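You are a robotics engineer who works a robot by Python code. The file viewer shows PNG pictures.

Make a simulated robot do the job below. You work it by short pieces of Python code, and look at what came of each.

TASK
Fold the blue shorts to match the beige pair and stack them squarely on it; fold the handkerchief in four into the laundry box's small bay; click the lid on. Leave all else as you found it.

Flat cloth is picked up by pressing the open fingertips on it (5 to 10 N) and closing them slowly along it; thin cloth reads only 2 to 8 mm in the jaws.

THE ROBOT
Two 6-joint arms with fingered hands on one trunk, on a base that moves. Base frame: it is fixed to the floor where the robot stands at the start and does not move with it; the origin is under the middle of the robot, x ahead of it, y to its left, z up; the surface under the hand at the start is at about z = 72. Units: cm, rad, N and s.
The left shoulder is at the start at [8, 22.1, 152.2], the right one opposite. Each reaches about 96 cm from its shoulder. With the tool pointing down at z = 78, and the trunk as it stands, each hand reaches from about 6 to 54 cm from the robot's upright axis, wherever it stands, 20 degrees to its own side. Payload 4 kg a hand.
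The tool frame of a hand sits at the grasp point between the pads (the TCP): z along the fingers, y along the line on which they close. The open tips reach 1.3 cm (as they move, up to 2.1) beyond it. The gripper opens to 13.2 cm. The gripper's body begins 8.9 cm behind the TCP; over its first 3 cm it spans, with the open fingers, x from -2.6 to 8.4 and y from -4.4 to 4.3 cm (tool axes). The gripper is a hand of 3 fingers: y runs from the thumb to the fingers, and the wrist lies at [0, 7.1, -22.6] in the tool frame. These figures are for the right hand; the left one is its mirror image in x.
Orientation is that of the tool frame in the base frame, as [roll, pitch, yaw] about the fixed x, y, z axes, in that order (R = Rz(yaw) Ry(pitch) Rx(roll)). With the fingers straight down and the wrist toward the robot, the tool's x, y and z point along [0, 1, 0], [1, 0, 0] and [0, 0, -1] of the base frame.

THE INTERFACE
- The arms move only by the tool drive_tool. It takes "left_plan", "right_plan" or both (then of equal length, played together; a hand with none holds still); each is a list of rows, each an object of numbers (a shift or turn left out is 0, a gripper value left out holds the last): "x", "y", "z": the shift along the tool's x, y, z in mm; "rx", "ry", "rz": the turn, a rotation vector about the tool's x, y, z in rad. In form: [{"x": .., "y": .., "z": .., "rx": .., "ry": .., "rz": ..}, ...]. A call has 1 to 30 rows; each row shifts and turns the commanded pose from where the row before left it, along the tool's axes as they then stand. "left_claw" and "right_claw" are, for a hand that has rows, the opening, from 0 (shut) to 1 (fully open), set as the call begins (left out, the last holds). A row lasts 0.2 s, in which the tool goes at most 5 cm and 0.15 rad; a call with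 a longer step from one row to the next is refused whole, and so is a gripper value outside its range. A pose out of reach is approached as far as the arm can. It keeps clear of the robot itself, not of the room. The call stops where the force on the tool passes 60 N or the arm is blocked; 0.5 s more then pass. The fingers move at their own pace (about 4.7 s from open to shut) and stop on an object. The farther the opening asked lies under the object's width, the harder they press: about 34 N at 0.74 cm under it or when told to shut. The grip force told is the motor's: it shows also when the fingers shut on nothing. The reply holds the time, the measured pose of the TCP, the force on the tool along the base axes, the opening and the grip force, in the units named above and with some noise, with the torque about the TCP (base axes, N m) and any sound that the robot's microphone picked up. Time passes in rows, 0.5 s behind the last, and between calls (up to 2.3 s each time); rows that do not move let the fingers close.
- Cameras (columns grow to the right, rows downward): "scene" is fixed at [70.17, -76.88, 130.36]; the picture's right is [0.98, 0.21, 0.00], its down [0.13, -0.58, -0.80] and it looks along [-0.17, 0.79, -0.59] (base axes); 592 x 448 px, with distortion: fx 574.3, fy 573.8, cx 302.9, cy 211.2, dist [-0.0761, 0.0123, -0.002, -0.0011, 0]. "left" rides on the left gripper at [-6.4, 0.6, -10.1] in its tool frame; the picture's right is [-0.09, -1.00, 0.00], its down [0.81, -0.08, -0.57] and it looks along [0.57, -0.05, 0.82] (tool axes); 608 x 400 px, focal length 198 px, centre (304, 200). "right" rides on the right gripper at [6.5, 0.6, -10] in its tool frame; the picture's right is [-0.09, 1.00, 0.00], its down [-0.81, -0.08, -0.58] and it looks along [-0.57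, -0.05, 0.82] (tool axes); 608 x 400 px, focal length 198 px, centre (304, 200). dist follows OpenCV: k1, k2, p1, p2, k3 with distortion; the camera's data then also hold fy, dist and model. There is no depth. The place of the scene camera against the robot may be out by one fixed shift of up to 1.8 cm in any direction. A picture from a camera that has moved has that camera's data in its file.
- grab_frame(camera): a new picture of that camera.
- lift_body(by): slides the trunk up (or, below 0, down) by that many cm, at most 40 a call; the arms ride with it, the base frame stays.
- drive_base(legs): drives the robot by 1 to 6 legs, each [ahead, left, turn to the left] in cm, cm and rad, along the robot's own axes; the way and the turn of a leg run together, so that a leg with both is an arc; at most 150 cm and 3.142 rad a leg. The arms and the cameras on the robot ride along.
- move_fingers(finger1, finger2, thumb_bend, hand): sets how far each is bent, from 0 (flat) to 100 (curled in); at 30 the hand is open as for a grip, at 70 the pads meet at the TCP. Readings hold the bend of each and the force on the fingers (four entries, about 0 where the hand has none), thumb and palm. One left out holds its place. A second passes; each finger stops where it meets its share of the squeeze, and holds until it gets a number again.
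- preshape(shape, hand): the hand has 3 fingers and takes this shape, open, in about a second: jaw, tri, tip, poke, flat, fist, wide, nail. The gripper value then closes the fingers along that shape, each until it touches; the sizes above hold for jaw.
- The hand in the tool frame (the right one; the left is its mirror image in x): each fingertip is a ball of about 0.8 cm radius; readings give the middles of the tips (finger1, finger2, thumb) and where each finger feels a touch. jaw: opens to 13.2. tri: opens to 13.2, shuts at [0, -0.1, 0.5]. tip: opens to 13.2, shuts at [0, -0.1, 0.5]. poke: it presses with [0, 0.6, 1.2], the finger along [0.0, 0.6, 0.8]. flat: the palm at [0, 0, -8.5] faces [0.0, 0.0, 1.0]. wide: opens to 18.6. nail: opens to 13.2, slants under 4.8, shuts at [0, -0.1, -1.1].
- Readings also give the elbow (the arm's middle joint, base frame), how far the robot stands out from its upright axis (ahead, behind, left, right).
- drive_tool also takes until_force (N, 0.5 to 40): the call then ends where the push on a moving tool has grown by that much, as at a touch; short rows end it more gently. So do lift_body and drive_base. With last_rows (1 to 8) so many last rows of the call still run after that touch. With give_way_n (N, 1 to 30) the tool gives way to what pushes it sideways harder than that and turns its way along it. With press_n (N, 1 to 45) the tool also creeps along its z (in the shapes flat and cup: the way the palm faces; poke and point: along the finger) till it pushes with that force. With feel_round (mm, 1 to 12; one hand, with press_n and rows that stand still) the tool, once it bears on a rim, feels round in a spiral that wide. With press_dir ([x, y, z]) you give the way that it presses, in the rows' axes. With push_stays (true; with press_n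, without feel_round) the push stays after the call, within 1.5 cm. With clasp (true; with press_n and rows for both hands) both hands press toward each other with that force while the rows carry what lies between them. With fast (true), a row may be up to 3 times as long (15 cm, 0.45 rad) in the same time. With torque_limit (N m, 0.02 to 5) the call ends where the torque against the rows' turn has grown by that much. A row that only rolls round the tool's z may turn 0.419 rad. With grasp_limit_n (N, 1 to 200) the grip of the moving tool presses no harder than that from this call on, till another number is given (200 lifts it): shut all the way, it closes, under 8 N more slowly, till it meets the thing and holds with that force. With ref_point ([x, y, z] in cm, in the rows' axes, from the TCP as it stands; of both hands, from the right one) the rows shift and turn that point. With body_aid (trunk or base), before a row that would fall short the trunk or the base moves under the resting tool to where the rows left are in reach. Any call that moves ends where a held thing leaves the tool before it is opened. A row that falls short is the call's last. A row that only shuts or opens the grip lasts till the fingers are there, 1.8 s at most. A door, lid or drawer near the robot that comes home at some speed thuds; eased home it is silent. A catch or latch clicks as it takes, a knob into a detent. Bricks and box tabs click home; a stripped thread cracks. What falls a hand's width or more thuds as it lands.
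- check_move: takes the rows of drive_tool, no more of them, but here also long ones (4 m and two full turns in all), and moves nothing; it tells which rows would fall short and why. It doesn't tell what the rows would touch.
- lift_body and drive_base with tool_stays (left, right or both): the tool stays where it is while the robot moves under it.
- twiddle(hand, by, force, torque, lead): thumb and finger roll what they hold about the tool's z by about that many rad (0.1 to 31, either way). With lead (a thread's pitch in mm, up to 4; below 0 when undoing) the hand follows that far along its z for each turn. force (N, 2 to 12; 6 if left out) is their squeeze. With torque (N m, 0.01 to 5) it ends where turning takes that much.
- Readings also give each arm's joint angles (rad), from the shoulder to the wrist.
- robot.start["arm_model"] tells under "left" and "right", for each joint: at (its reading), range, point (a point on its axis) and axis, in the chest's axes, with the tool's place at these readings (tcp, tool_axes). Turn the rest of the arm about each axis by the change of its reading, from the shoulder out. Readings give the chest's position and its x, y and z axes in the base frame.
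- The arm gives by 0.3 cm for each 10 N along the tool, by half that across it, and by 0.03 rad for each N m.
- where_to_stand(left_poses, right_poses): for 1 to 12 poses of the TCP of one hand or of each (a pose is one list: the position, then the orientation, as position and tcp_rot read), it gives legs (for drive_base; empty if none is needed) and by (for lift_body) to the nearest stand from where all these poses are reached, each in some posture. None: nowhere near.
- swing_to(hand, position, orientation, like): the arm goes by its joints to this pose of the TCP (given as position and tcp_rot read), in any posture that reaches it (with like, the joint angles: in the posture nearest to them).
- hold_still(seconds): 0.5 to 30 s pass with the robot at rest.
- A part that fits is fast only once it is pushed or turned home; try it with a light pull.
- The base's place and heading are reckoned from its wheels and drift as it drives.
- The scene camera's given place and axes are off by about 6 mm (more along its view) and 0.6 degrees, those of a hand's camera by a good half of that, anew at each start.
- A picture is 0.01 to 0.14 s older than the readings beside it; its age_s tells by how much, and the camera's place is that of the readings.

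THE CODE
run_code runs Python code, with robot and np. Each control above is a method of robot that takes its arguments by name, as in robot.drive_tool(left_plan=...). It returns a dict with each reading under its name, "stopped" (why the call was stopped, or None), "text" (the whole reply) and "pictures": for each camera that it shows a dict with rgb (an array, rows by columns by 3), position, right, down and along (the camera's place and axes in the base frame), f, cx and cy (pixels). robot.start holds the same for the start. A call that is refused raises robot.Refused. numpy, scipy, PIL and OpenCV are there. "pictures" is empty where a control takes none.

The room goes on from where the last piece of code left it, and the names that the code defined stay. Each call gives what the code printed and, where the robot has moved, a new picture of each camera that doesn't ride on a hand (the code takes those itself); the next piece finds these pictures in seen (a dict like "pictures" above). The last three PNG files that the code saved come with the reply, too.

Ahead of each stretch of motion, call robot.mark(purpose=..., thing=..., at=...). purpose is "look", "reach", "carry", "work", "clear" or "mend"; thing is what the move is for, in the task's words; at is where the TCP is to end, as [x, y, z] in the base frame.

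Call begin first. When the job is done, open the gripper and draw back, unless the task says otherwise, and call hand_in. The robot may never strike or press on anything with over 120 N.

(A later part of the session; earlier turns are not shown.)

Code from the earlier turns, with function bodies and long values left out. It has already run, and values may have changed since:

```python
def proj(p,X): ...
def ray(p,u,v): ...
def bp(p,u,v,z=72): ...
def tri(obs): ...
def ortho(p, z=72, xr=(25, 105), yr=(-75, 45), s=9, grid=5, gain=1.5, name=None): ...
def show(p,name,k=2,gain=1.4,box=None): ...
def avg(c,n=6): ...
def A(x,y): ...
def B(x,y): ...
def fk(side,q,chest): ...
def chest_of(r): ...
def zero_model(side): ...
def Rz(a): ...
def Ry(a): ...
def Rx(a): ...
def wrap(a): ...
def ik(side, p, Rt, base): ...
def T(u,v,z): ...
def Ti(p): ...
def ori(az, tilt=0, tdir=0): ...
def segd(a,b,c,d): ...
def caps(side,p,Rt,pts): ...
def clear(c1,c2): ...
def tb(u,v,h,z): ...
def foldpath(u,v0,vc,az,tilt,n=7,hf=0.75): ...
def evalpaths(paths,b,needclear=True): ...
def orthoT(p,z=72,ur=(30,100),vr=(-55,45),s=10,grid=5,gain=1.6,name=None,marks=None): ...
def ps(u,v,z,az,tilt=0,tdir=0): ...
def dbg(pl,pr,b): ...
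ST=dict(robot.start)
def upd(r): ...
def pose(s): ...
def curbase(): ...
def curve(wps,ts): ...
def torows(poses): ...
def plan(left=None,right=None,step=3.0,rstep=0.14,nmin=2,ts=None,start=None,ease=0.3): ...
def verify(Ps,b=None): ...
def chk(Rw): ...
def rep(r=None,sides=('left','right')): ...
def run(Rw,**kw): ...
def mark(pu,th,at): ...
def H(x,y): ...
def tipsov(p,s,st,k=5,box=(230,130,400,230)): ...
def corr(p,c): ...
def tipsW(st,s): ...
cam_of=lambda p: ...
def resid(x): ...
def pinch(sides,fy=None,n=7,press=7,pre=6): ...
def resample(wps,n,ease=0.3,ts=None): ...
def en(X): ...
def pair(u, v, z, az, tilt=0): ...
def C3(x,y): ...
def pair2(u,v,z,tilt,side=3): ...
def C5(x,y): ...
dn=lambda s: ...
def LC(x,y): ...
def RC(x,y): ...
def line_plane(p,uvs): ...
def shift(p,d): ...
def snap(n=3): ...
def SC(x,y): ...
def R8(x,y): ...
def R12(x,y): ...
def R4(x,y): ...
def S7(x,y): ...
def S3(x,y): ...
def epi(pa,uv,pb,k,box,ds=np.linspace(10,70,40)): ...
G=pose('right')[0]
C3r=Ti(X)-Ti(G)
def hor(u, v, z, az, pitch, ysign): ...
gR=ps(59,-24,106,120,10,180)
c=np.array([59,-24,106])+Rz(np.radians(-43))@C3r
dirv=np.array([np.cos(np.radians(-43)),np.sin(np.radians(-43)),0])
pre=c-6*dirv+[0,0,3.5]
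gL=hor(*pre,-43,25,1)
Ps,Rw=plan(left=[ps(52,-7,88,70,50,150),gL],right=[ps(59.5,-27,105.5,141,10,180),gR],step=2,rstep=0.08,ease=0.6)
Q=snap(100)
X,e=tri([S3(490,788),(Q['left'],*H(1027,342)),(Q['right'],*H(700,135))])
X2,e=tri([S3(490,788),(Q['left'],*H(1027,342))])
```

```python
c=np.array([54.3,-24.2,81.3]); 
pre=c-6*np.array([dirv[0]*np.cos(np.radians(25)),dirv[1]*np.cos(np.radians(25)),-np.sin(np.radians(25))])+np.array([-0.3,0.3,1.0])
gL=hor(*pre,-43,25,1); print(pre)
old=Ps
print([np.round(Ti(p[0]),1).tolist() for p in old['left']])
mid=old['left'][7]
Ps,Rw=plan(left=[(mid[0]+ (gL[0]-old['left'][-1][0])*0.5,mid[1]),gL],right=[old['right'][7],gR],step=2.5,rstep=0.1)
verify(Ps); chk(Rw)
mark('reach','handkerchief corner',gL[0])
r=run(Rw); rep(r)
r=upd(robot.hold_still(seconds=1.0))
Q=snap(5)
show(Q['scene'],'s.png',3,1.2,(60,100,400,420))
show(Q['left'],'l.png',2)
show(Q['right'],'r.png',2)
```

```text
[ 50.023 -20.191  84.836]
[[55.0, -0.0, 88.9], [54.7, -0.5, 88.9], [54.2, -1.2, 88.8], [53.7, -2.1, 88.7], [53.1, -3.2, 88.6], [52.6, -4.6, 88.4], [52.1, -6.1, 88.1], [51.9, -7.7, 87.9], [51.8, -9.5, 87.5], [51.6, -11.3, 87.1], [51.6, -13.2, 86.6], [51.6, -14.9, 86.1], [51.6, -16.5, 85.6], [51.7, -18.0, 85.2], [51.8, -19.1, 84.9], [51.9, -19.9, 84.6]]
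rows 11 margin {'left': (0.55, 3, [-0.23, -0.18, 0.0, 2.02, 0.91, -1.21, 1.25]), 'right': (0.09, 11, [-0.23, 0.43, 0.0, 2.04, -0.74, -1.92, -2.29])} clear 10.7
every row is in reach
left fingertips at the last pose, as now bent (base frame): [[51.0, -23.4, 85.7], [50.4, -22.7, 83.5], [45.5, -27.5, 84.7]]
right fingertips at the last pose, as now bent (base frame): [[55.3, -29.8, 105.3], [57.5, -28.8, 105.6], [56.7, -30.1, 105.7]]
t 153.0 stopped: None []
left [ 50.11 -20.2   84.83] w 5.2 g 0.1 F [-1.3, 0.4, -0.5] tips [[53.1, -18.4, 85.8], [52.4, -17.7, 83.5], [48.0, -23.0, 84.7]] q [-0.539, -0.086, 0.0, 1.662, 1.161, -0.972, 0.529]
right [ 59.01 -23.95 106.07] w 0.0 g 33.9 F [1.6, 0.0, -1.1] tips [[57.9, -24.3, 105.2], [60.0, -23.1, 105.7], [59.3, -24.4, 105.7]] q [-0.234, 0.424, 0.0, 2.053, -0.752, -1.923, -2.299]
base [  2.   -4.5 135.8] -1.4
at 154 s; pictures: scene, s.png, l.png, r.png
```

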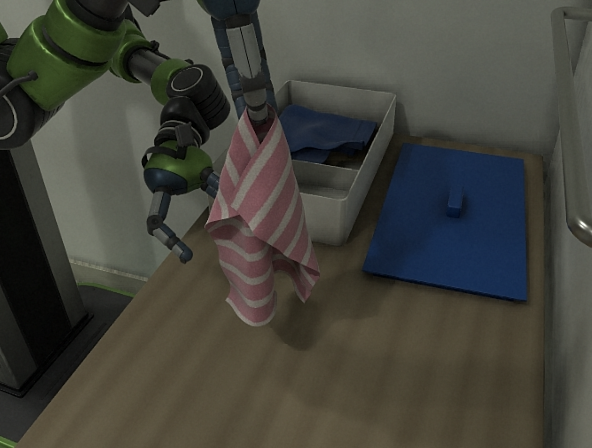

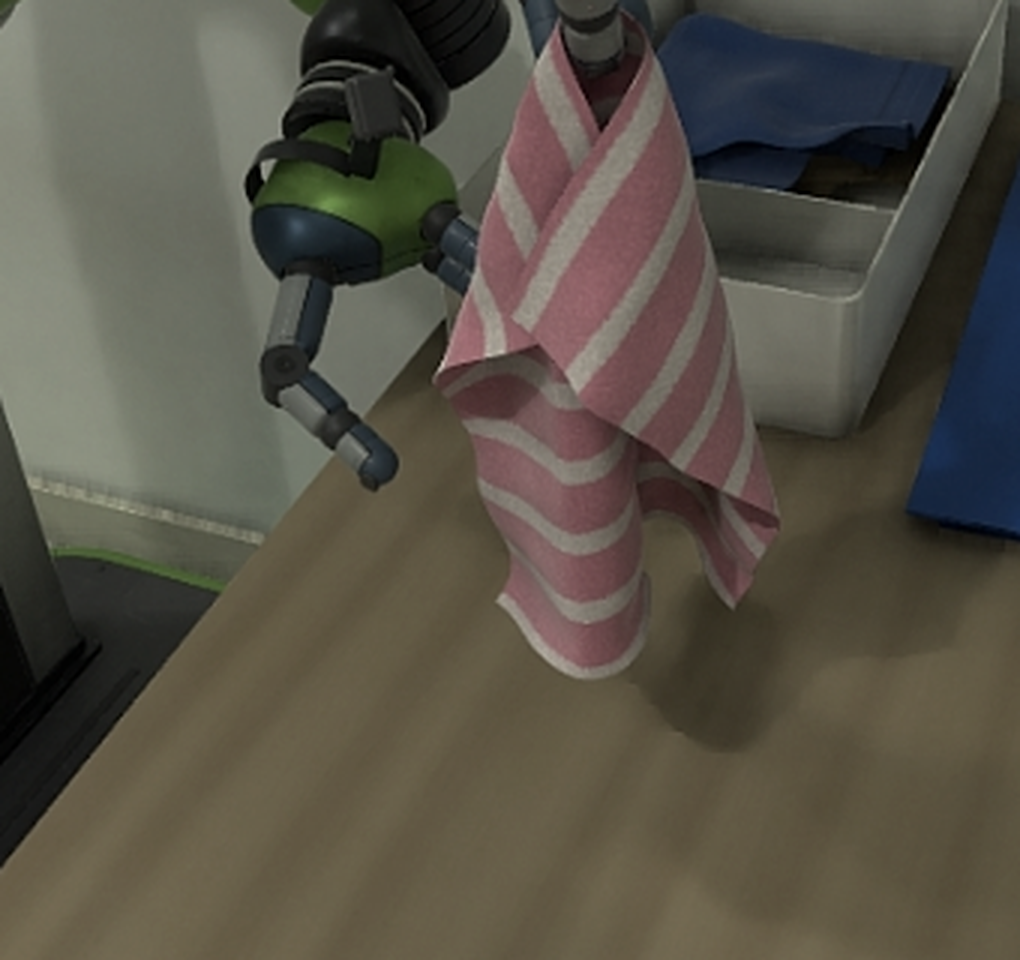

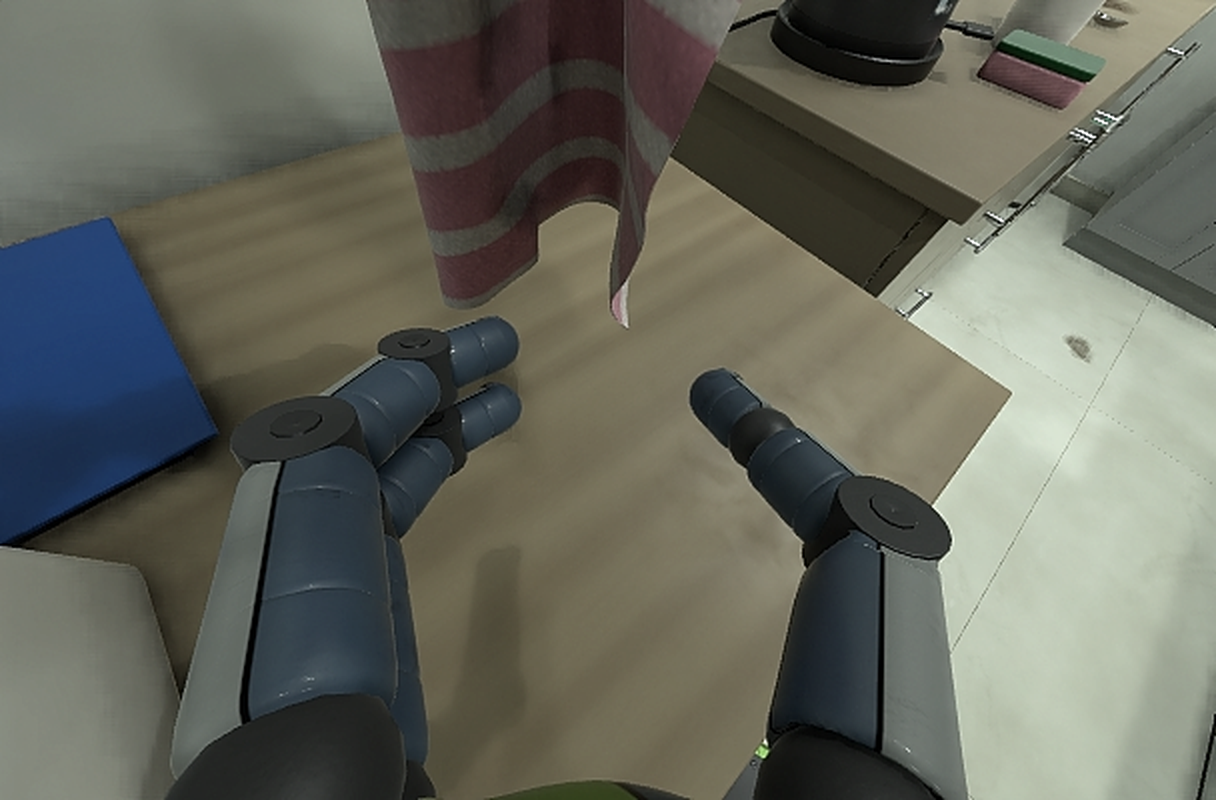

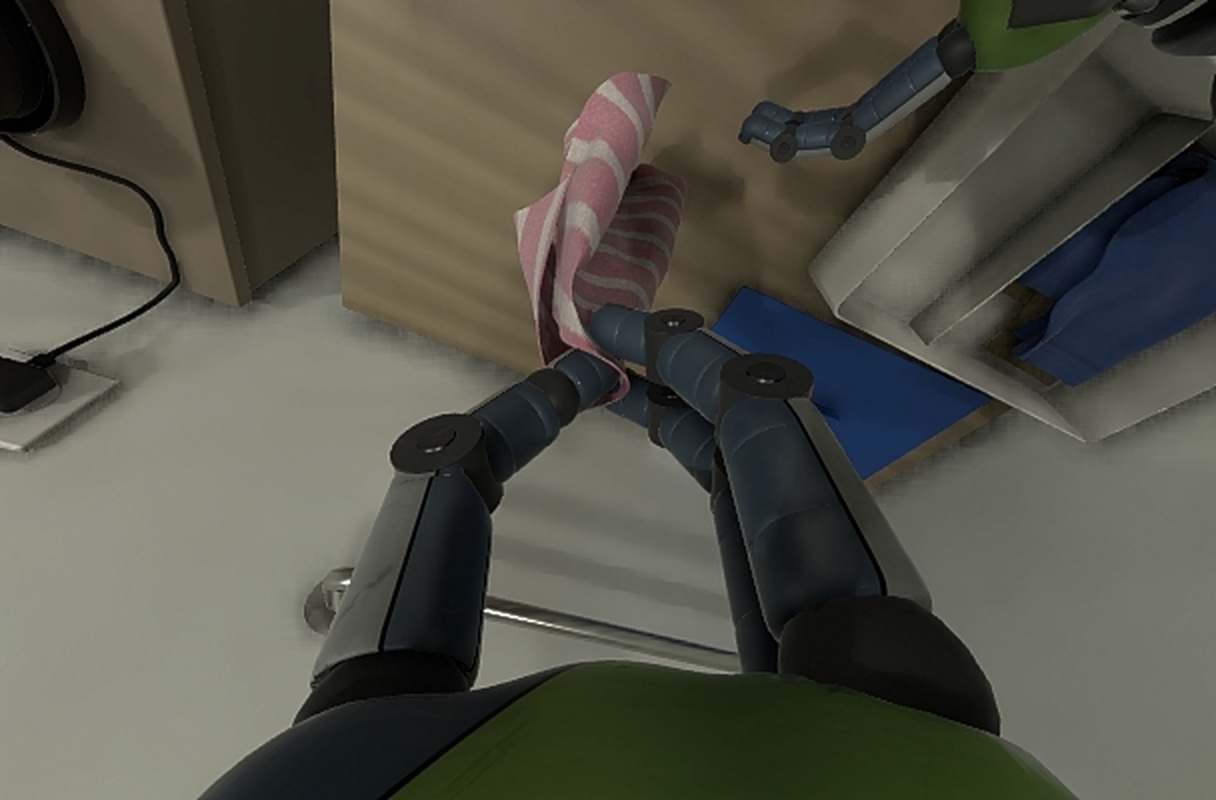

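```python
X,e=tri([S3(497,600),(Q['left'],*H(629,328)),(Q['right'],*H(671,84))]); print('C3',Ti(X),e)
X,e=tri([S3(497,600),(Q['left'],*H(629,328))]); print('C3',Ti(X),e)
C3=X
pL,RL=pose('left'); print('tool',RL.T@(X-pL))
def curve3(pa,ptsa,pb,ptsb):
    # nearest-ray matching of two polylines
    out=[]
    B=np.array(ptsb,float); t=np.linspace(0,len(B)-1,200); Bi=np.c_[np.interp(t,range(len(B)),B[:,0]),np.interp(t,range(len(B)),B[:,1])]
    for a in ptsa:
        best=min(((lambda X,e:(np.abs(e[0]).sum()+np.abs(e[1]).sum(),tuple(X)))(*tri([(pa,*a),(pb,*b)])) for b in Bi))
        out.append(np.array(best[1]))
    return out
beta=curve3(Q['scene'],[S3(*p)[1:] for p in [(515,622),(535,652),(560,672),(590,679)]],Q['left'],[H(*p) for p in [(629,328),(614,313),(610,280),(612,250),(618,215)]])
for b in beta: print('beta',np.round(Ti(b),1),np.round(RL.T@(b-pL),1))
A=curve3(Q['scene'],[S3(*p)[1:] for p in [(511,577),(508,545),(490,510),(477,480)]],Q['left'],[H(*p) for p in [(629,328),(628,285),(626,200),(626,100),(624,0)]])
for b in A: print('A',np.round(Ti(b),1),np.round(RL.T@(b-pL),1))
show(Q['left'],'l.png',8,1.6,(270,60,370,190))
```

```text
C3 [ 53.703 -24.503  81.046] [array([ 1.6, -3.4]), array([-4.2,  2.6]), array([-4. , -4.6])]
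C3 [ 53.728 -25.052  80.997] [array([-0.,  0.]), array([-0.1, -0. ])]
tool [ 0.934 -1.159  7.025]
beta [ 54.6 -25.5  80.4] [ 1.  -0.8  8.1]
beta [ 55.7 -26.   79.6] [ 1.3 -0.5  9.5]
beta [ 57.2 -27.   80. ] [ 0.2 -0.3 11. ]
beta [ 59.2 -28.9  82.1] [-2.9 -0.3 12.5]
A [ 54.7 -25.6  83.1] [-1.4 -0.8  7.1]
A [ 54.6 -25.2  84.4] [-2.4 -0.7  6.2]
A [ 53.3 -24.   84.8] [-2.1 -0.6  4.5]
A [ 52.4 -23.1  85.4] [-2.1 -0.6  3.1]
at 154 s; pictures: l.png
```

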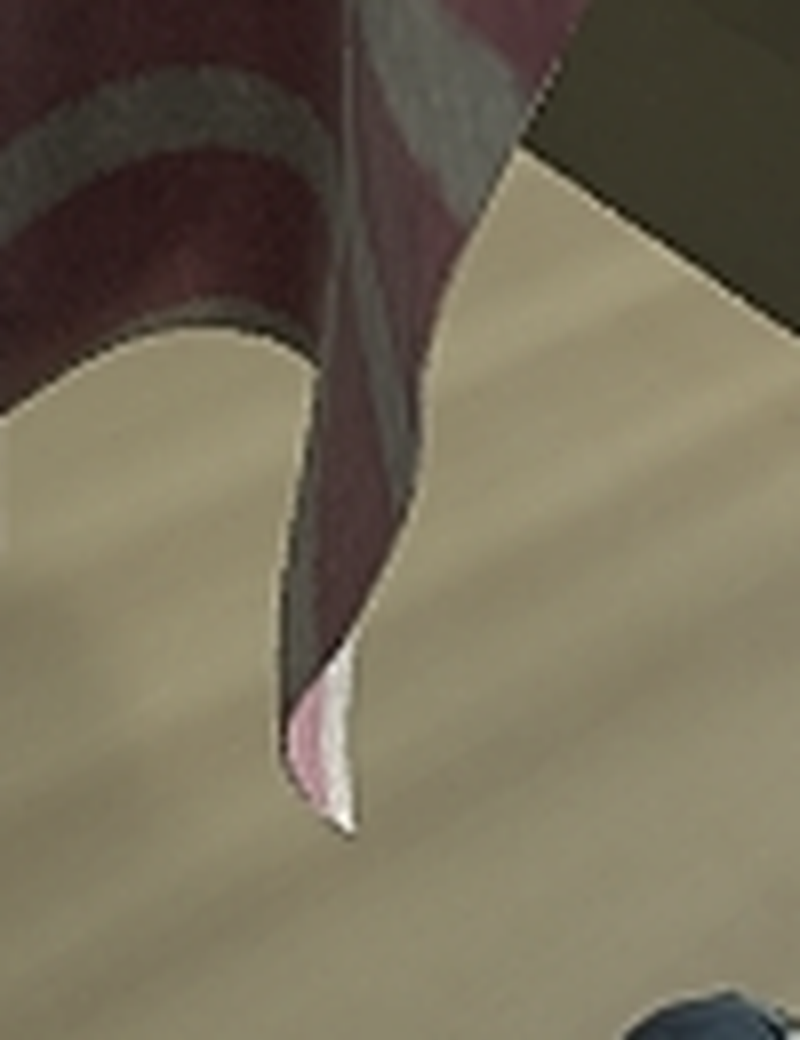

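```python
A=curve3(Q['scene'],[S3(*p)[1:] for p in [(511,577),(508,545),(490,510),(477,480)]],Q['left'],[H(*p) for p in [(629,328),(613,297),(628,280),(645,240),(648,200),(680,130),(715,60)]])
for b in A: print('A',np.round(Ti(b),1),np.round(RL.T@(b-pL),1))
tgt=pL+RL@np.array([-0.6,-0.8,8.1])
Ps,Rw=plan(left=[(pL+RL@np.array([-0.5,-0.7,4.0]),RL),(tgt,RL)],step=2.0)
verify(Ps)
mark('reach','handkerchief corner',tgt)
r=run(Rw,left_claw=0.28); rep(r,['left'])
Q=snap(3)
show(Q['scene'],'s.png',3,1.2,(60,100,400,420))
show(Q['left'],'l.png',2)
show(Q['right'],'r.png',2)
```

```text
A [ 54.6 -25.4  82.9] [-1.1 -0.8  7. ]
A [ 54.  -24.2  83.3] [-1.  -0.3  5.7]
A [ 52.9 -23.3  84.1] [-1.1 -0.4  4.1]
A [ 54.4 -26.7  88.9] [-6.9 -1.9  5.1]
rows 5 margin {'left': (0.91, 0, [-0.53, -0.08, 0.0, 1.65, 1.17, -0.98, 0.53])} clear 10.7
t 155.5 stopped: None []
left [ 55.11 -25.95  81.9 ] w 3.55 g 0.2 F [-2.4, 0.1, -0.3] tips [[57.6, -24.7, 82.9], [56.9, -24.1, 80.6], [53.5, -28.2, 81.6]] q [-0.59, 0.127, 0.0, 1.335, 1.229, -0.881, 0.422]
base [  2.1  -4.5 135.8] -1.4
at 156 s; pictures: scene, s.png, l.png, r.png
```

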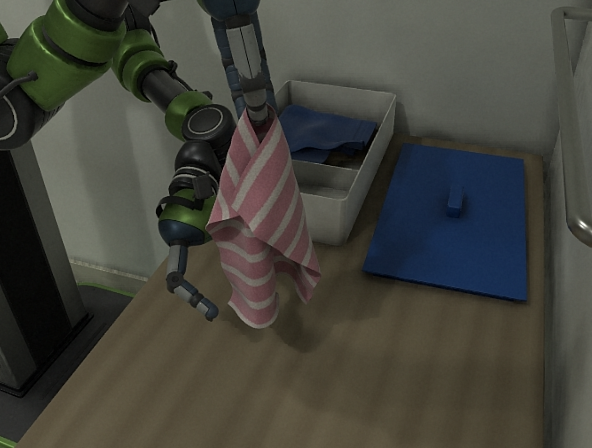

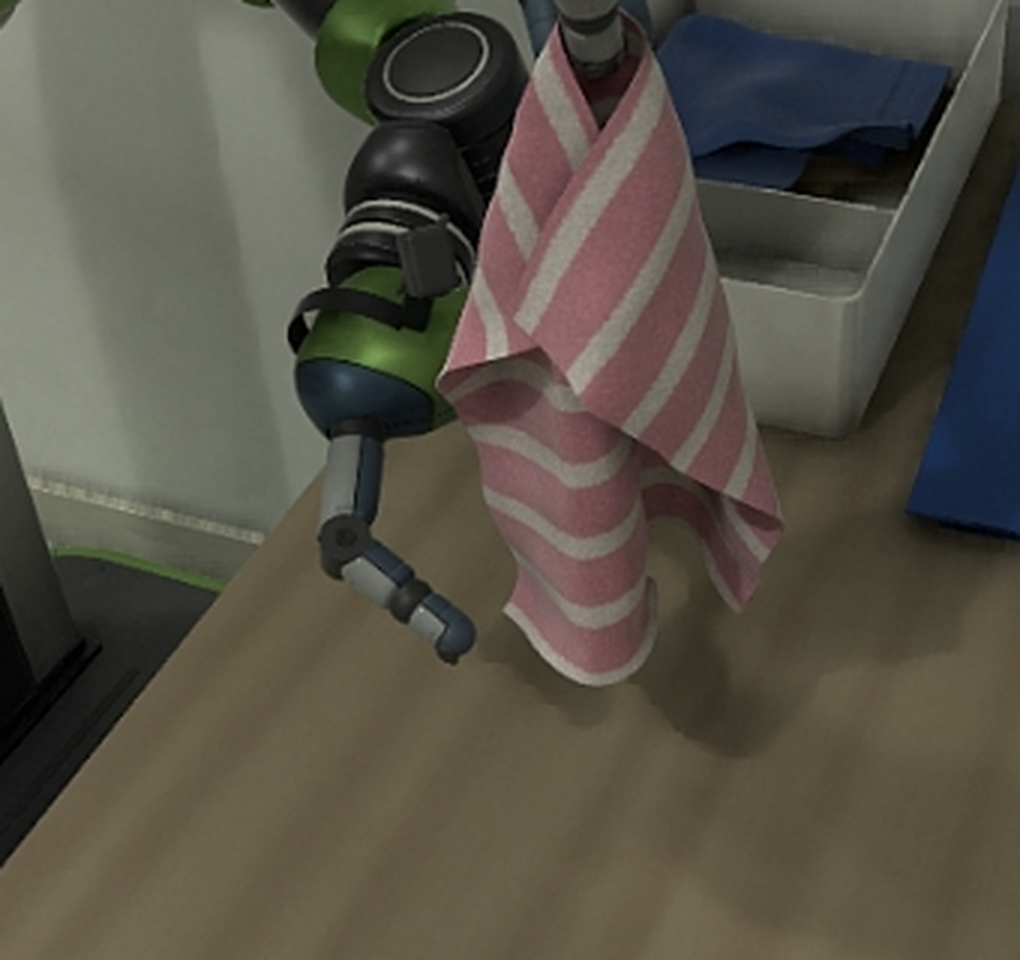

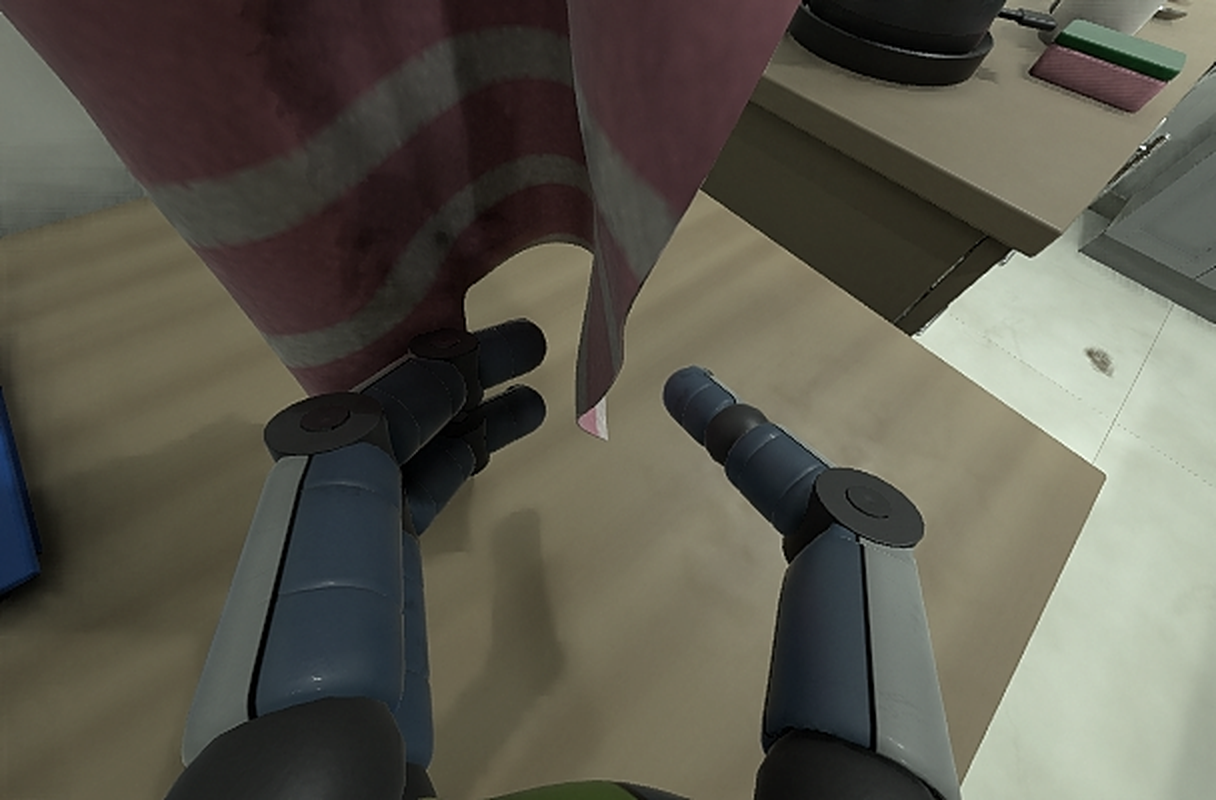

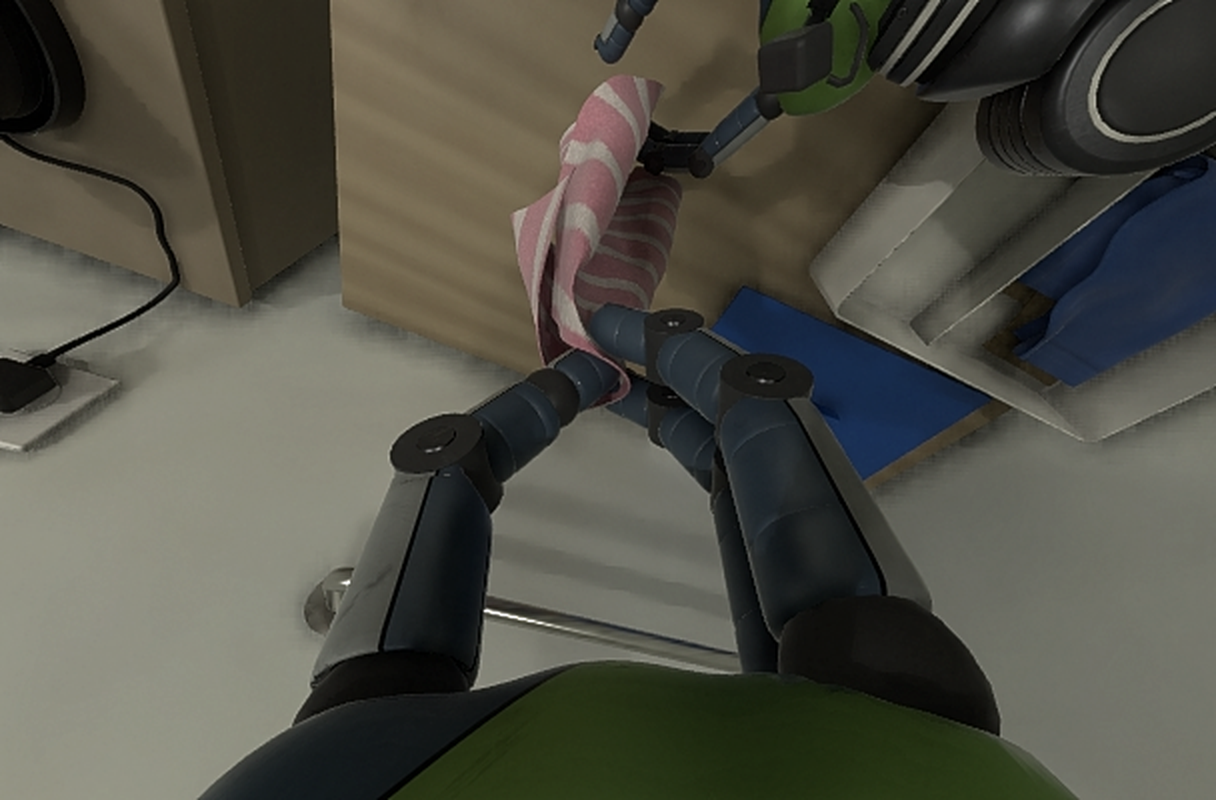

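```python
pL,RL=pose('left')
X,e=tri([S3(503,610),(Q['left'],*H(607,440))]); t=RL.T@(X-pL); print('C3',Ti(X),t,e)
dx=float(np.clip(t[0]-1.6,-0.6,0.6)); dz=float(np.clip(t[2]+1.1,0,0.8)); print(dx,dz)
mark('reach','handkerchief corner',pL+RL@np.array([dx,0,dz]))
r=upd(robot.drive_tool(left_plan=[{'x':dx*5,'z':dz*5}]*2+[{}]*6,left_claw=0)); rep(r)
Q=snap(3)
show(Q['scene'],'s.png',3,1.2,(60,100,400,420))
show(Q['left'],'l.png',2)
```

```text
C3 [ 54.158 -25.367  80.881] [ 1.385 -0.231 -0.562] [array([ 0.3, -0. ]), array([0.5, 0.2])]
-0.21474018566705166 0.538137797568021
t 157.7 stopped: None []
left [ 55.53 -26.34  81.93] w 0.0 g 34.2 F [-2.0, 0.0, -0.9] tips [[56.7, -26.6, 82.7], [55.9, -26.0, 80.5], [55.6, -26.9, 81.7]] q [-0.592, 0.143, 0.0, 1.316, 1.23, -0.88, 0.419]
right [ 59.01 -23.96 106.07] w 0.0 g 33.8 F [1.8, -0.1, -1.4] tips [[57.9, -24.3, 105.2], [60.0, -23.1, 105.7], [59.3, -24.4, 105.7]] q [-0.236, 0.424, 0.0, 2.053, -0.754, -1.923, -2.299]
base [  2.1  -4.5 135.8] -1.4
at 158 s; pictures: scene, s.png, l.png
```

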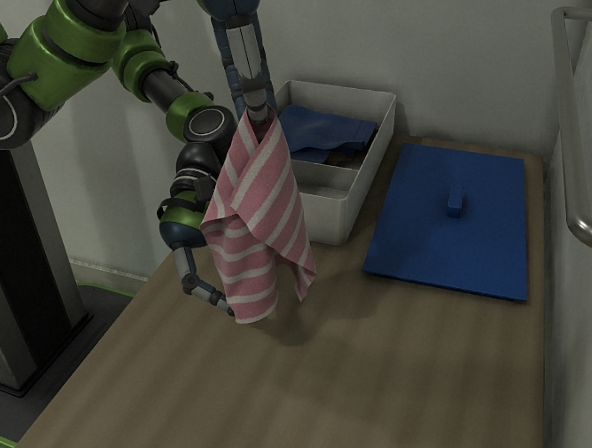

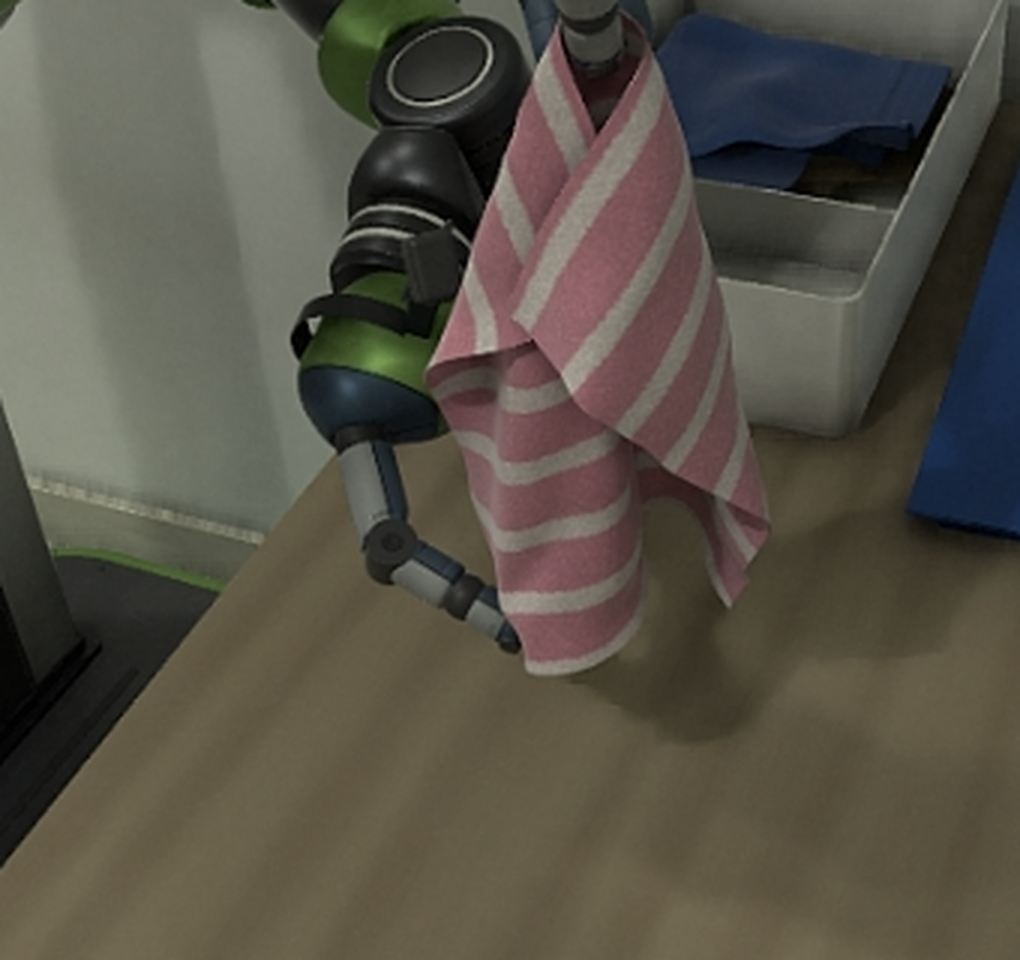

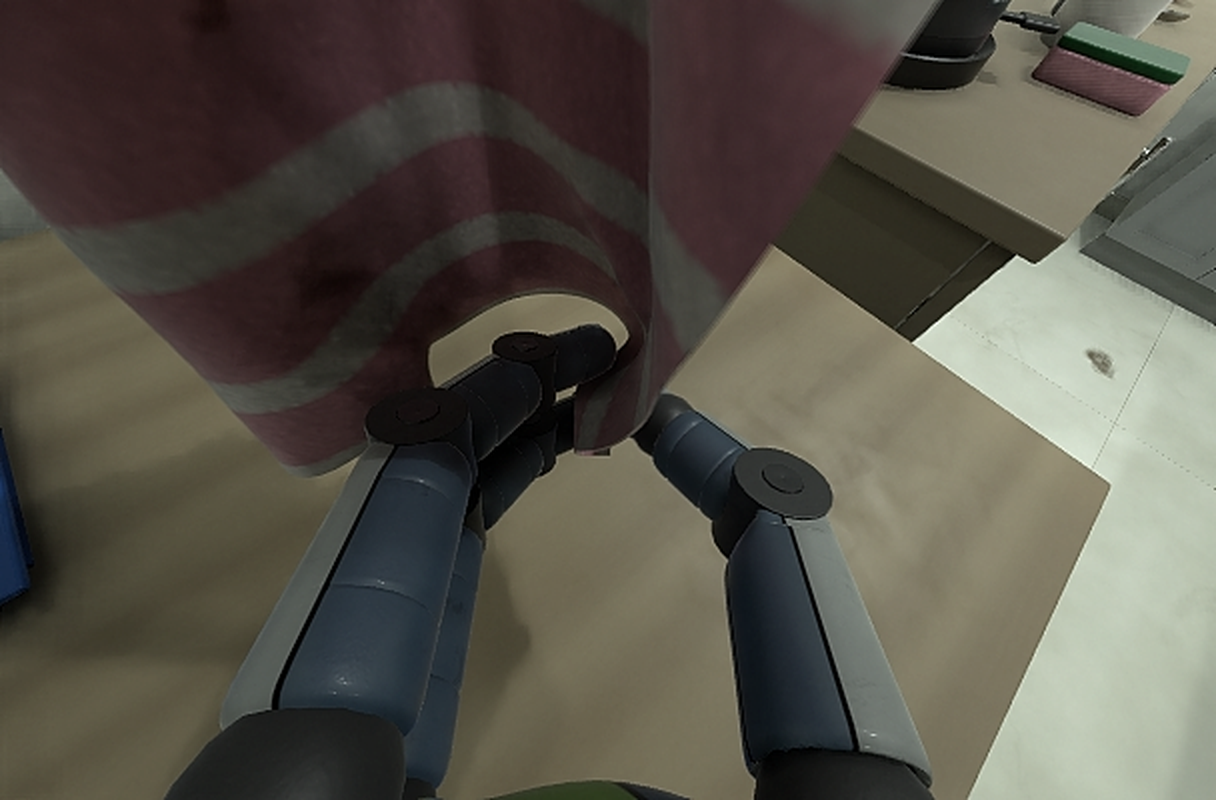

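```python
Lw=[hor(53,-18,85,-40,35,1),ps(53.5,-12.5,94,25,45,150),ps(56,-12,106,5,40,165)]
Rr=[ps(58,-27,104,80,25,200),ps(57,-30,101,40,38,205),ps(56,-31,98,10,45,215)]
dbg(Lw,Rr,curbase())
Ps,Rw=plan(left=Lw,right=Rr,step=3,rstep=0.14)
verify(Ps); chk(Rw)
print([round(float(np.linalg.norm(a[0]-b[0])),1) for a,b in zip(Ps['left'],Ps['right'])])
dbg([Lw[-1]]*4,[hor(48,-22,86,45,25,-1),hor(52,-24,86,70,25,-1),hor(46,-18,86,20,25,-1),hor(55,-14,85,45,25,-1)],curbase())
```

```text
0 l [-0.48 -0.01  1.68  1.   -1.11  0.8 ] m0.88 E[13. 16. 98.] r [-0.11  0.35  2.11 -0.67 -2.13 -1.64] m-0.12 E[ 26. -25. 102.] cl 11.9
1 l [-0.46  0.11  1.99  0.58 -1.75  0.9 ] m0.26 E[17. 14. 99.] r [ 0.11  0.26  2.12 -0.2  -2.3  -0.91] m-0.29 E[ 23. -29. 101.] cl 9.4
2 l [-0.56  0.45  1.99  0.28 -2.32  0.79] m-0.32 E[ 27.   6. 104.] r [ 0.3   0.23  2.01  0.38 -2.35 -0.36] m-0.34 E[ 21. -31. 100.] cl 10.6
rows 17 margin {'left': (-0.32, 17, [-0.56, 0.45, 0.0, 1.99, 0.28, -2.32, 0.79]), 'right': (-0.36, 15, [0.24, 0.25, 0.0, 2.05, 0.19, -2.36, -0.54])} clear 8.5
left hand would fall short: row 14, 15, 16, 17 (row 14: joint 5 at its end (1 is at the shoulder); short by 0.4 cm and 0.017 rad; the last pose is in reach with the trunk moved by 15.0 cm; with body_aid the robot looks for a place from which the rows are in reach)
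right hand would fall short: row 4, 5, 6, 7, 8, 9, 10, 11, 12, 13, 14, 15, 16, 17 (row 4: joint 5 at its end (1 is at the shoulder); short by 0.4 cm and 0.087 rad; the last pose is in reach with the trunk moved by 15.0 cm; with body_aid the robot looks for a place from which the rows are in reach)
left fingertips at the last pose, as now bent (base frame): [[55.2, -18.6, 106.1], [55.4, -16.3, 105.6], [54.7, -17.4, 105.7]]
right fingertips at the last pose, as now bent (base frame): [[53.1, -35.0, 98.1], [53.5, -37.3, 97.4], [52.6, -36.2, 97.4]]
[24.5, 24.2, 23.8, 23.4, 22.8, 22.3, 21.8, 21.4, 20.9, 20.4, 20.0, 19.6, 19.0, 18.6, 18.5, 18.9, 19.6, 20.6]
0 l [-0.56  0.45  1.99  0.28 -2.32  0.79] m-0.32 E[ 27.   6. 104.] r [ 0.44 -0.14  1.75  1.22 -1.98  0.18] m0.02 E[  8. -26.  98.] cl 16.5
1 l [-0.56  0.45  1.99  0.28 -2.32  0.79] m-0.32 E[ 27.   6. 104.] r [ 0.39  0.23  1.31  1.09 -2.32 -0.07] m-0.31 E[ 20. -32. 100.] cl 16.6
2 l [-0.56  0.45  1.99  0.28 -2.32  0.79] m-0.32 E[ 27.   6. 104.] r [ 0.21 -0.47  2.    1.24 -1.33  0.33] m0.57 E[ -4. -24. 101.] cl 15.3
3 l [-0.56  0.45  1.99  0.28 -2.32  0.79] m-0.32 E[ 27.   6. 104.] r [ 0.16 -0.03  1.6   1.24 -1.71  0.25] m0.30 E[ 12. -27.  98.] cl 9.1
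at 159 s; pictures: scene
```

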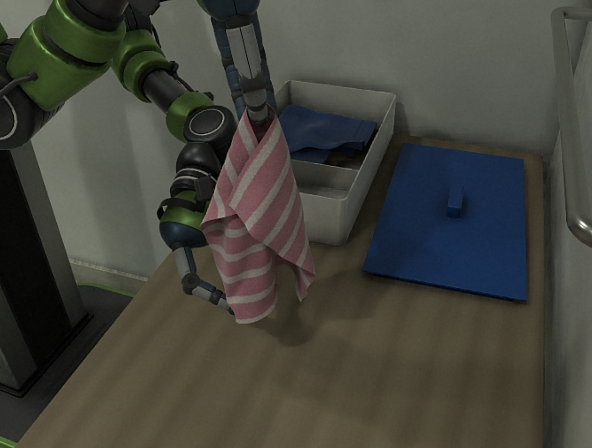

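```python
b0=curbase(); print(b0)
for zc in (146,151,156):
    b=(b0[0],b0[1],b0[2],zc)
    print('chest',zc)
    LL=[ps(53.5,-12.5,97,25,45,150),ps(56,-12,106,5,45,165),ps(56,-12,106,5,45,165),ps(56,-12,106,5,45,165),ps(56,-12,106,5,45,165),ps(44,-14,96,0,45,170),ps(58,-14,83,0,35,170),ps(46,-14,74,0,40,170)]
    RR=[ps(57,-30,108,50,38,205),ps(56,-31,100,10,45,205),hor(48,-22,86,45,25,-1),hor(52,-24,86,70,25,-1),hor(55,-14,85,20,25,-1),ps(44,-34,96,0,45,190),ps(58,-34,83,0,35,190),ps(46,-34,74,0,40,190)]
    dbg(LL,RR,b)
```

```text
(1.61, -4.7, np.float64(-0.12170063844776635), 135.77)
chest 146
0 l [-0.46  0.05  1.84  0.57 -1.57  0.79] m0.43 E[ 15.  15. 109.] r [ 0.09  0.18  2.11 -0.27 -2.12 -1.05] m-0.11 E[ 20. -28. 110.] cl 11.1
1 l [-0.57  0.24  1.93  0.19 -1.98  0.68] m0.03 E[ 21.  10. 110.] r [ 0.25  0.07  1.96  0.22 -2.05 -0.42] m-0.05 E[ 16. -29. 109.] cl 8.7
2 l [-0.57  0.24  1.93  0.19 -1.98  0.68] m0.03 E[ 21.  10. 110.] r [ 0.44 -0.08  1.38  1.12 -1.86 -0.12] m0.14 E[ 10. -27. 108.] cl 16.4
3 l [-0.57  0.24  1.93  0.19 -1.98  0.68] m0.03 E[ 21.  10. 110.] r [ 0.39  0.34  0.84  0.86 -2.11 -0.45] m-0.10 E[ 24. -33. 112.] cl 16.5
4 l [-0.57  0.24  1.93  0.19 -1.98  0.68] m0.03 E[ 21.  10. 110.] r [ 0.   -0.17  1.43  1.36 -1.06  0.12] m0.94 E[  7. -27. 108.] cl 8.8
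5 l [-0.86 -0.02  1.95  0.02 -1.78  0.85] m0.23 E[ 12.  15. 108.] r [ 0.38 -0.3   2.21  0.15 -1.89 -0.4 ] m0.12 E[  3. -24. 109.] cl 5.2
6 l [-0.59  0.34  1.14  0.14 -1.51  0.57] m0.49 E[ 24.   8. 112.] r [ 0.2   0.13  1.43  0.07 -1.68 -0.26] m0.32 E[ 18. -29. 109.] cl 4.7
7 l [-0.79  0.1   1.18  0.09 -1.21  0.75] m0.80 E[ 15.  12. 109.] r [ 0.32 -0.16  1.47  0.1  -1.35 -0.41] m0.65 E[  7. -26. 108.] cl 5.0
chest 151
0 l [-0.46  0.03  1.71  0.57 -1.45  0.71] m0.56 E[ 15.  15. 114.] r [ 0.09  0.11  2.03 -0.25 -1.98 -1.01] m0.03 E[ 17. -28. 114.] cl 11.1
1 l [-0.57  0.18  1.85  0.18 -1.84  0.66] m0.17 E[ 19.  11. 115.] r [ 0.25  0.04  1.85  0.21 -1.91 -0.45] m0.10 E[ 14. -28. 114.] cl 8.7
2 l [-0.57  0.18  1.85  0.18 -1.84  0.66] m0.17 E[ 19.  11. 115.] r [ 0.44 -0.01  1.14  1.08 -1.79 -0.28] m0.22 E[ 12. -28. 113.] cl 16.4
3 l [-0.57  0.18  1.85  0.18 -1.84  0.66] m0.17 E[ 19.  11. 115.] r out 
4 l [-0.57  0.18  1.85  0.18 -1.84  0.66] m0.17 E[ 19.  11. 115.] r [ 0.   -0.1   1.2   1.45 -1.04 -0.07] m0.84 E[  9. -27. 113.] cl 8.8
5 l [-0.86 -0.04  1.82  0.02 -1.64  0.84] m0.37 E[ 12.  16. 113.] r [ 0.38 -0.32  2.08  0.15 -1.74 -0.42] m0.27 E[  2. -24. 114.] cl 5.2
6 l [-0.59  0.39  0.92  0.14 -1.34  0.55] m0.56 E[ 25.   7. 118.] r [ 0.2   0.16  1.25  0.07 -1.53 -0.27] m0.48 E[ 19. -29. 115.] cl 4.7
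7 l [-0.79  0.18  0.91  0.1  -1.02  0.72] m0.54 E[ 18.  10. 115.] r [ 0.32 -0.1   1.24  0.11 -1.19 -0.43] m0.81 E[  9. -27. 113.] cl 5.0
chest 156
0 l [-0.46  0.03  1.56  0.59 -1.33  0.63] m0.68 E[ 15.  15. 119.] r [ 0.09  0.06  1.94 -0.24 -1.84 -0.97] m0.17 E[ 15. -27. 119.] cl 11.1
1 l [-0.57  0.15  1.74  0.17 -1.7   0.63] m0.30 E[ 18.  12. 119.] r [ 0.25  0.02  1.72  0.2  -1.77 -0.48] m0.24 E[ 14. -28. 119.] cl 8.7
2 l [-0.57  0.15  1.74  0.17 -1.7   0.63] m0.30 E[ 18.  12. 119.] r [ 0.44  0.1   0.82  1.05 -1.69 -0.46] m0.32 E[ 16. -30. 119.] cl 16.4
3 l [-0.57  0.15  1.74  0.17 -1.7   0.63] m0.30 E[ 18.  12. 119.] r out 
4 l [-0.57  0.15  1.74  0.17 -1.7   0.63] m0.30 E[ 18.  12. 119.] r [ 0.    0.01  0.89  1.57 -1.02 -0.3 ] m0.53 E[ 14. -27. 119.] cl 8.8
5 l [-0.86 -0.05  1.68  0.02 -1.49  0.84] m0.52 E[ 12.  16. 118.] r [ 0.38 -0.32  1.93  0.15 -1.59 -0.44] m0.41 E[  2. -24. 119.] cl 5.2
6 l [-0.59  0.52  0.54  0.15 -1.09  0.51] m0.18 E[ 28.   5. 125.] r [ 0.2   0.22  1.02  0.07 -1.35 -0.28] m0.65 E[ 21. -29. 120.] cl 4.7
7 l [-0.79  0.41  0.35  0.13 -0.69  0.67] m-0.01 E[ 23.   4. 123.] r [ 0.32  0.    0.95  0.12 -1.01 -0.45] m0.59 E[ 13. -28. 119.] cl 5.0
at 159 s; pictures: none, as the robot has not moved
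```

```python
Lw=[hor(53,-18.5,84.5,-40,33,1),ps(55,-13,91,5,45,165)]
Rr=[ps(58.5,-27,104.5,115,18,180),ps(58,-31,102,105,28,180)]
dbg(Lw,Rr,curbase())
Ps,Rw=plan(left=Lw,right=Rr,step=2.5,rstep=0.12)
verify(Ps); t=robot.check_move(**{s+'_plan':x for s,x in Rw.items()})['text']; print(t)
print([round(float(np.linalg.norm(a[0]-b[0])),1) for a,b in zip(Ps['left'],Ps['right'])])
if t.startswith('every row'):
    mark('work','handkerchief',T(55,-13,106))
    r=run(Rw); rep(r)
    r=upd(robot.lift_body(by=15,tool_stays='right')); rep(r); print(r['text'][:200])
    Q=snap(3)
    show(Q['scene'],'s.png',2,1.2)
    show(Q['left'],'l.png',2)
    show(Q['right'],'r.png',2)
```

```text
0 l [-0.49 -0.02  1.66  1.03 -1.07  0.74] m0.91 E[13. 16. 98.] r [-0.18  0.31  2.13 -0.74 -1.81 -2.17] m0.20 E[ 24. -24. 101.] cl 12.7
1 l [-0.61  0.18  1.86  0.17 -1.84  0.69] m0.16 E[ 19.  11. 100.] r [-0.1   0.16  2.2  -0.72 -1.67 -1.92] m0.34 E[ 19. -26.  99.] cl 6.0
rows 14 margin {'left': (0.16, 14, [-0.61, 0.18, 0.0, 1.86, 0.17, -1.84, 0.69]), 'right': (0.09, 0, [-0.23, 0.43, 0.0, 2.04, -0.75, -1.92, -2.29])} clear 6.0
every row is in reach
left fingertips at the last pose, as now bent (base frame): [[54.1, -19.5, 91.2], [54.2, -17.2, 90.6], [53.6, -18.4, 90.7]]
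right fingertips at the last pose, as now bent (base frame): [[53.9, -36.4, 100.9], [56.0, -36.0, 102.0], [55.0, -37.0, 101.7]]
[24.5, 23.7, 23.1, 22.7, 22.5, 22.2, 22.0, 21.9, 21.9, 21.9, 21.9, 21.8, 21.7, 21.5, 21.3]
t 162.3 stopped: None []
left [ 55.08 -13.03  90.97] w 0.0 g 34.0 F [-1.2, -0.6, -1.5] tips [[55.8, -14.2, 91.2], [55.7, -11.9, 90.4], [55.2, -13.0, 90.8]] q [-0.607, 0.18, 0.0, 1.864, 0.175, -1.852, 0.695]
right [ 58.02 -31.02 102.05] w 0.0 g 33.6 F [0.7, 1.8, -0.8] tips [[57.2, -31.1, 100.9], [59.3, -30.4, 102.1], [58.3, -31.4, 101.7]] q [-0.098, 0.162, 0.0, 2.204, -0.724, -1.676, -1.923]
base [  2.   -4.5 135.8] -1.4
t 165.1 stopped: None []
left [ 55.06 -13.01 105.93] w 0.0 g 34.0 F [-1.2, -0.3, -1.4] tips [[55.8, -14.2, 106.2], [55.6, -11.9, 105.4], [55.2, -13.0, 105.8]] q [-0.606, 0.178, 0.0, 1.864, 0.175, -1.85, 0.695]
right [ 58.03 -31.08 101.97] w 0.0 g 34.3 F [0.8, 1.2, -0.3] tips [[57.2, -31.1, 100.8], [59.3, -30.5, 102.0], [58.3, -31.4, 101.6]] q [-0.096, -0.021, 0.0, 1.934, -0.744, -1.335, -1.621]
base [  2.   -4.6 150.8] -1.4
time_s: 165.1
left_position: [53.53, -18.32, 105.93]
left_tcp_rot: [2.393, 0.246, 1.467]
left_ft_force: [-1.2, -0.3, -1.4]
left_moment: [-0.08, -0.31, 0.12]
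left_width: 0.0
left_grasp_force: 34.0
left
at 165 s; pictures: scene, s.png, l.png, r.png
```

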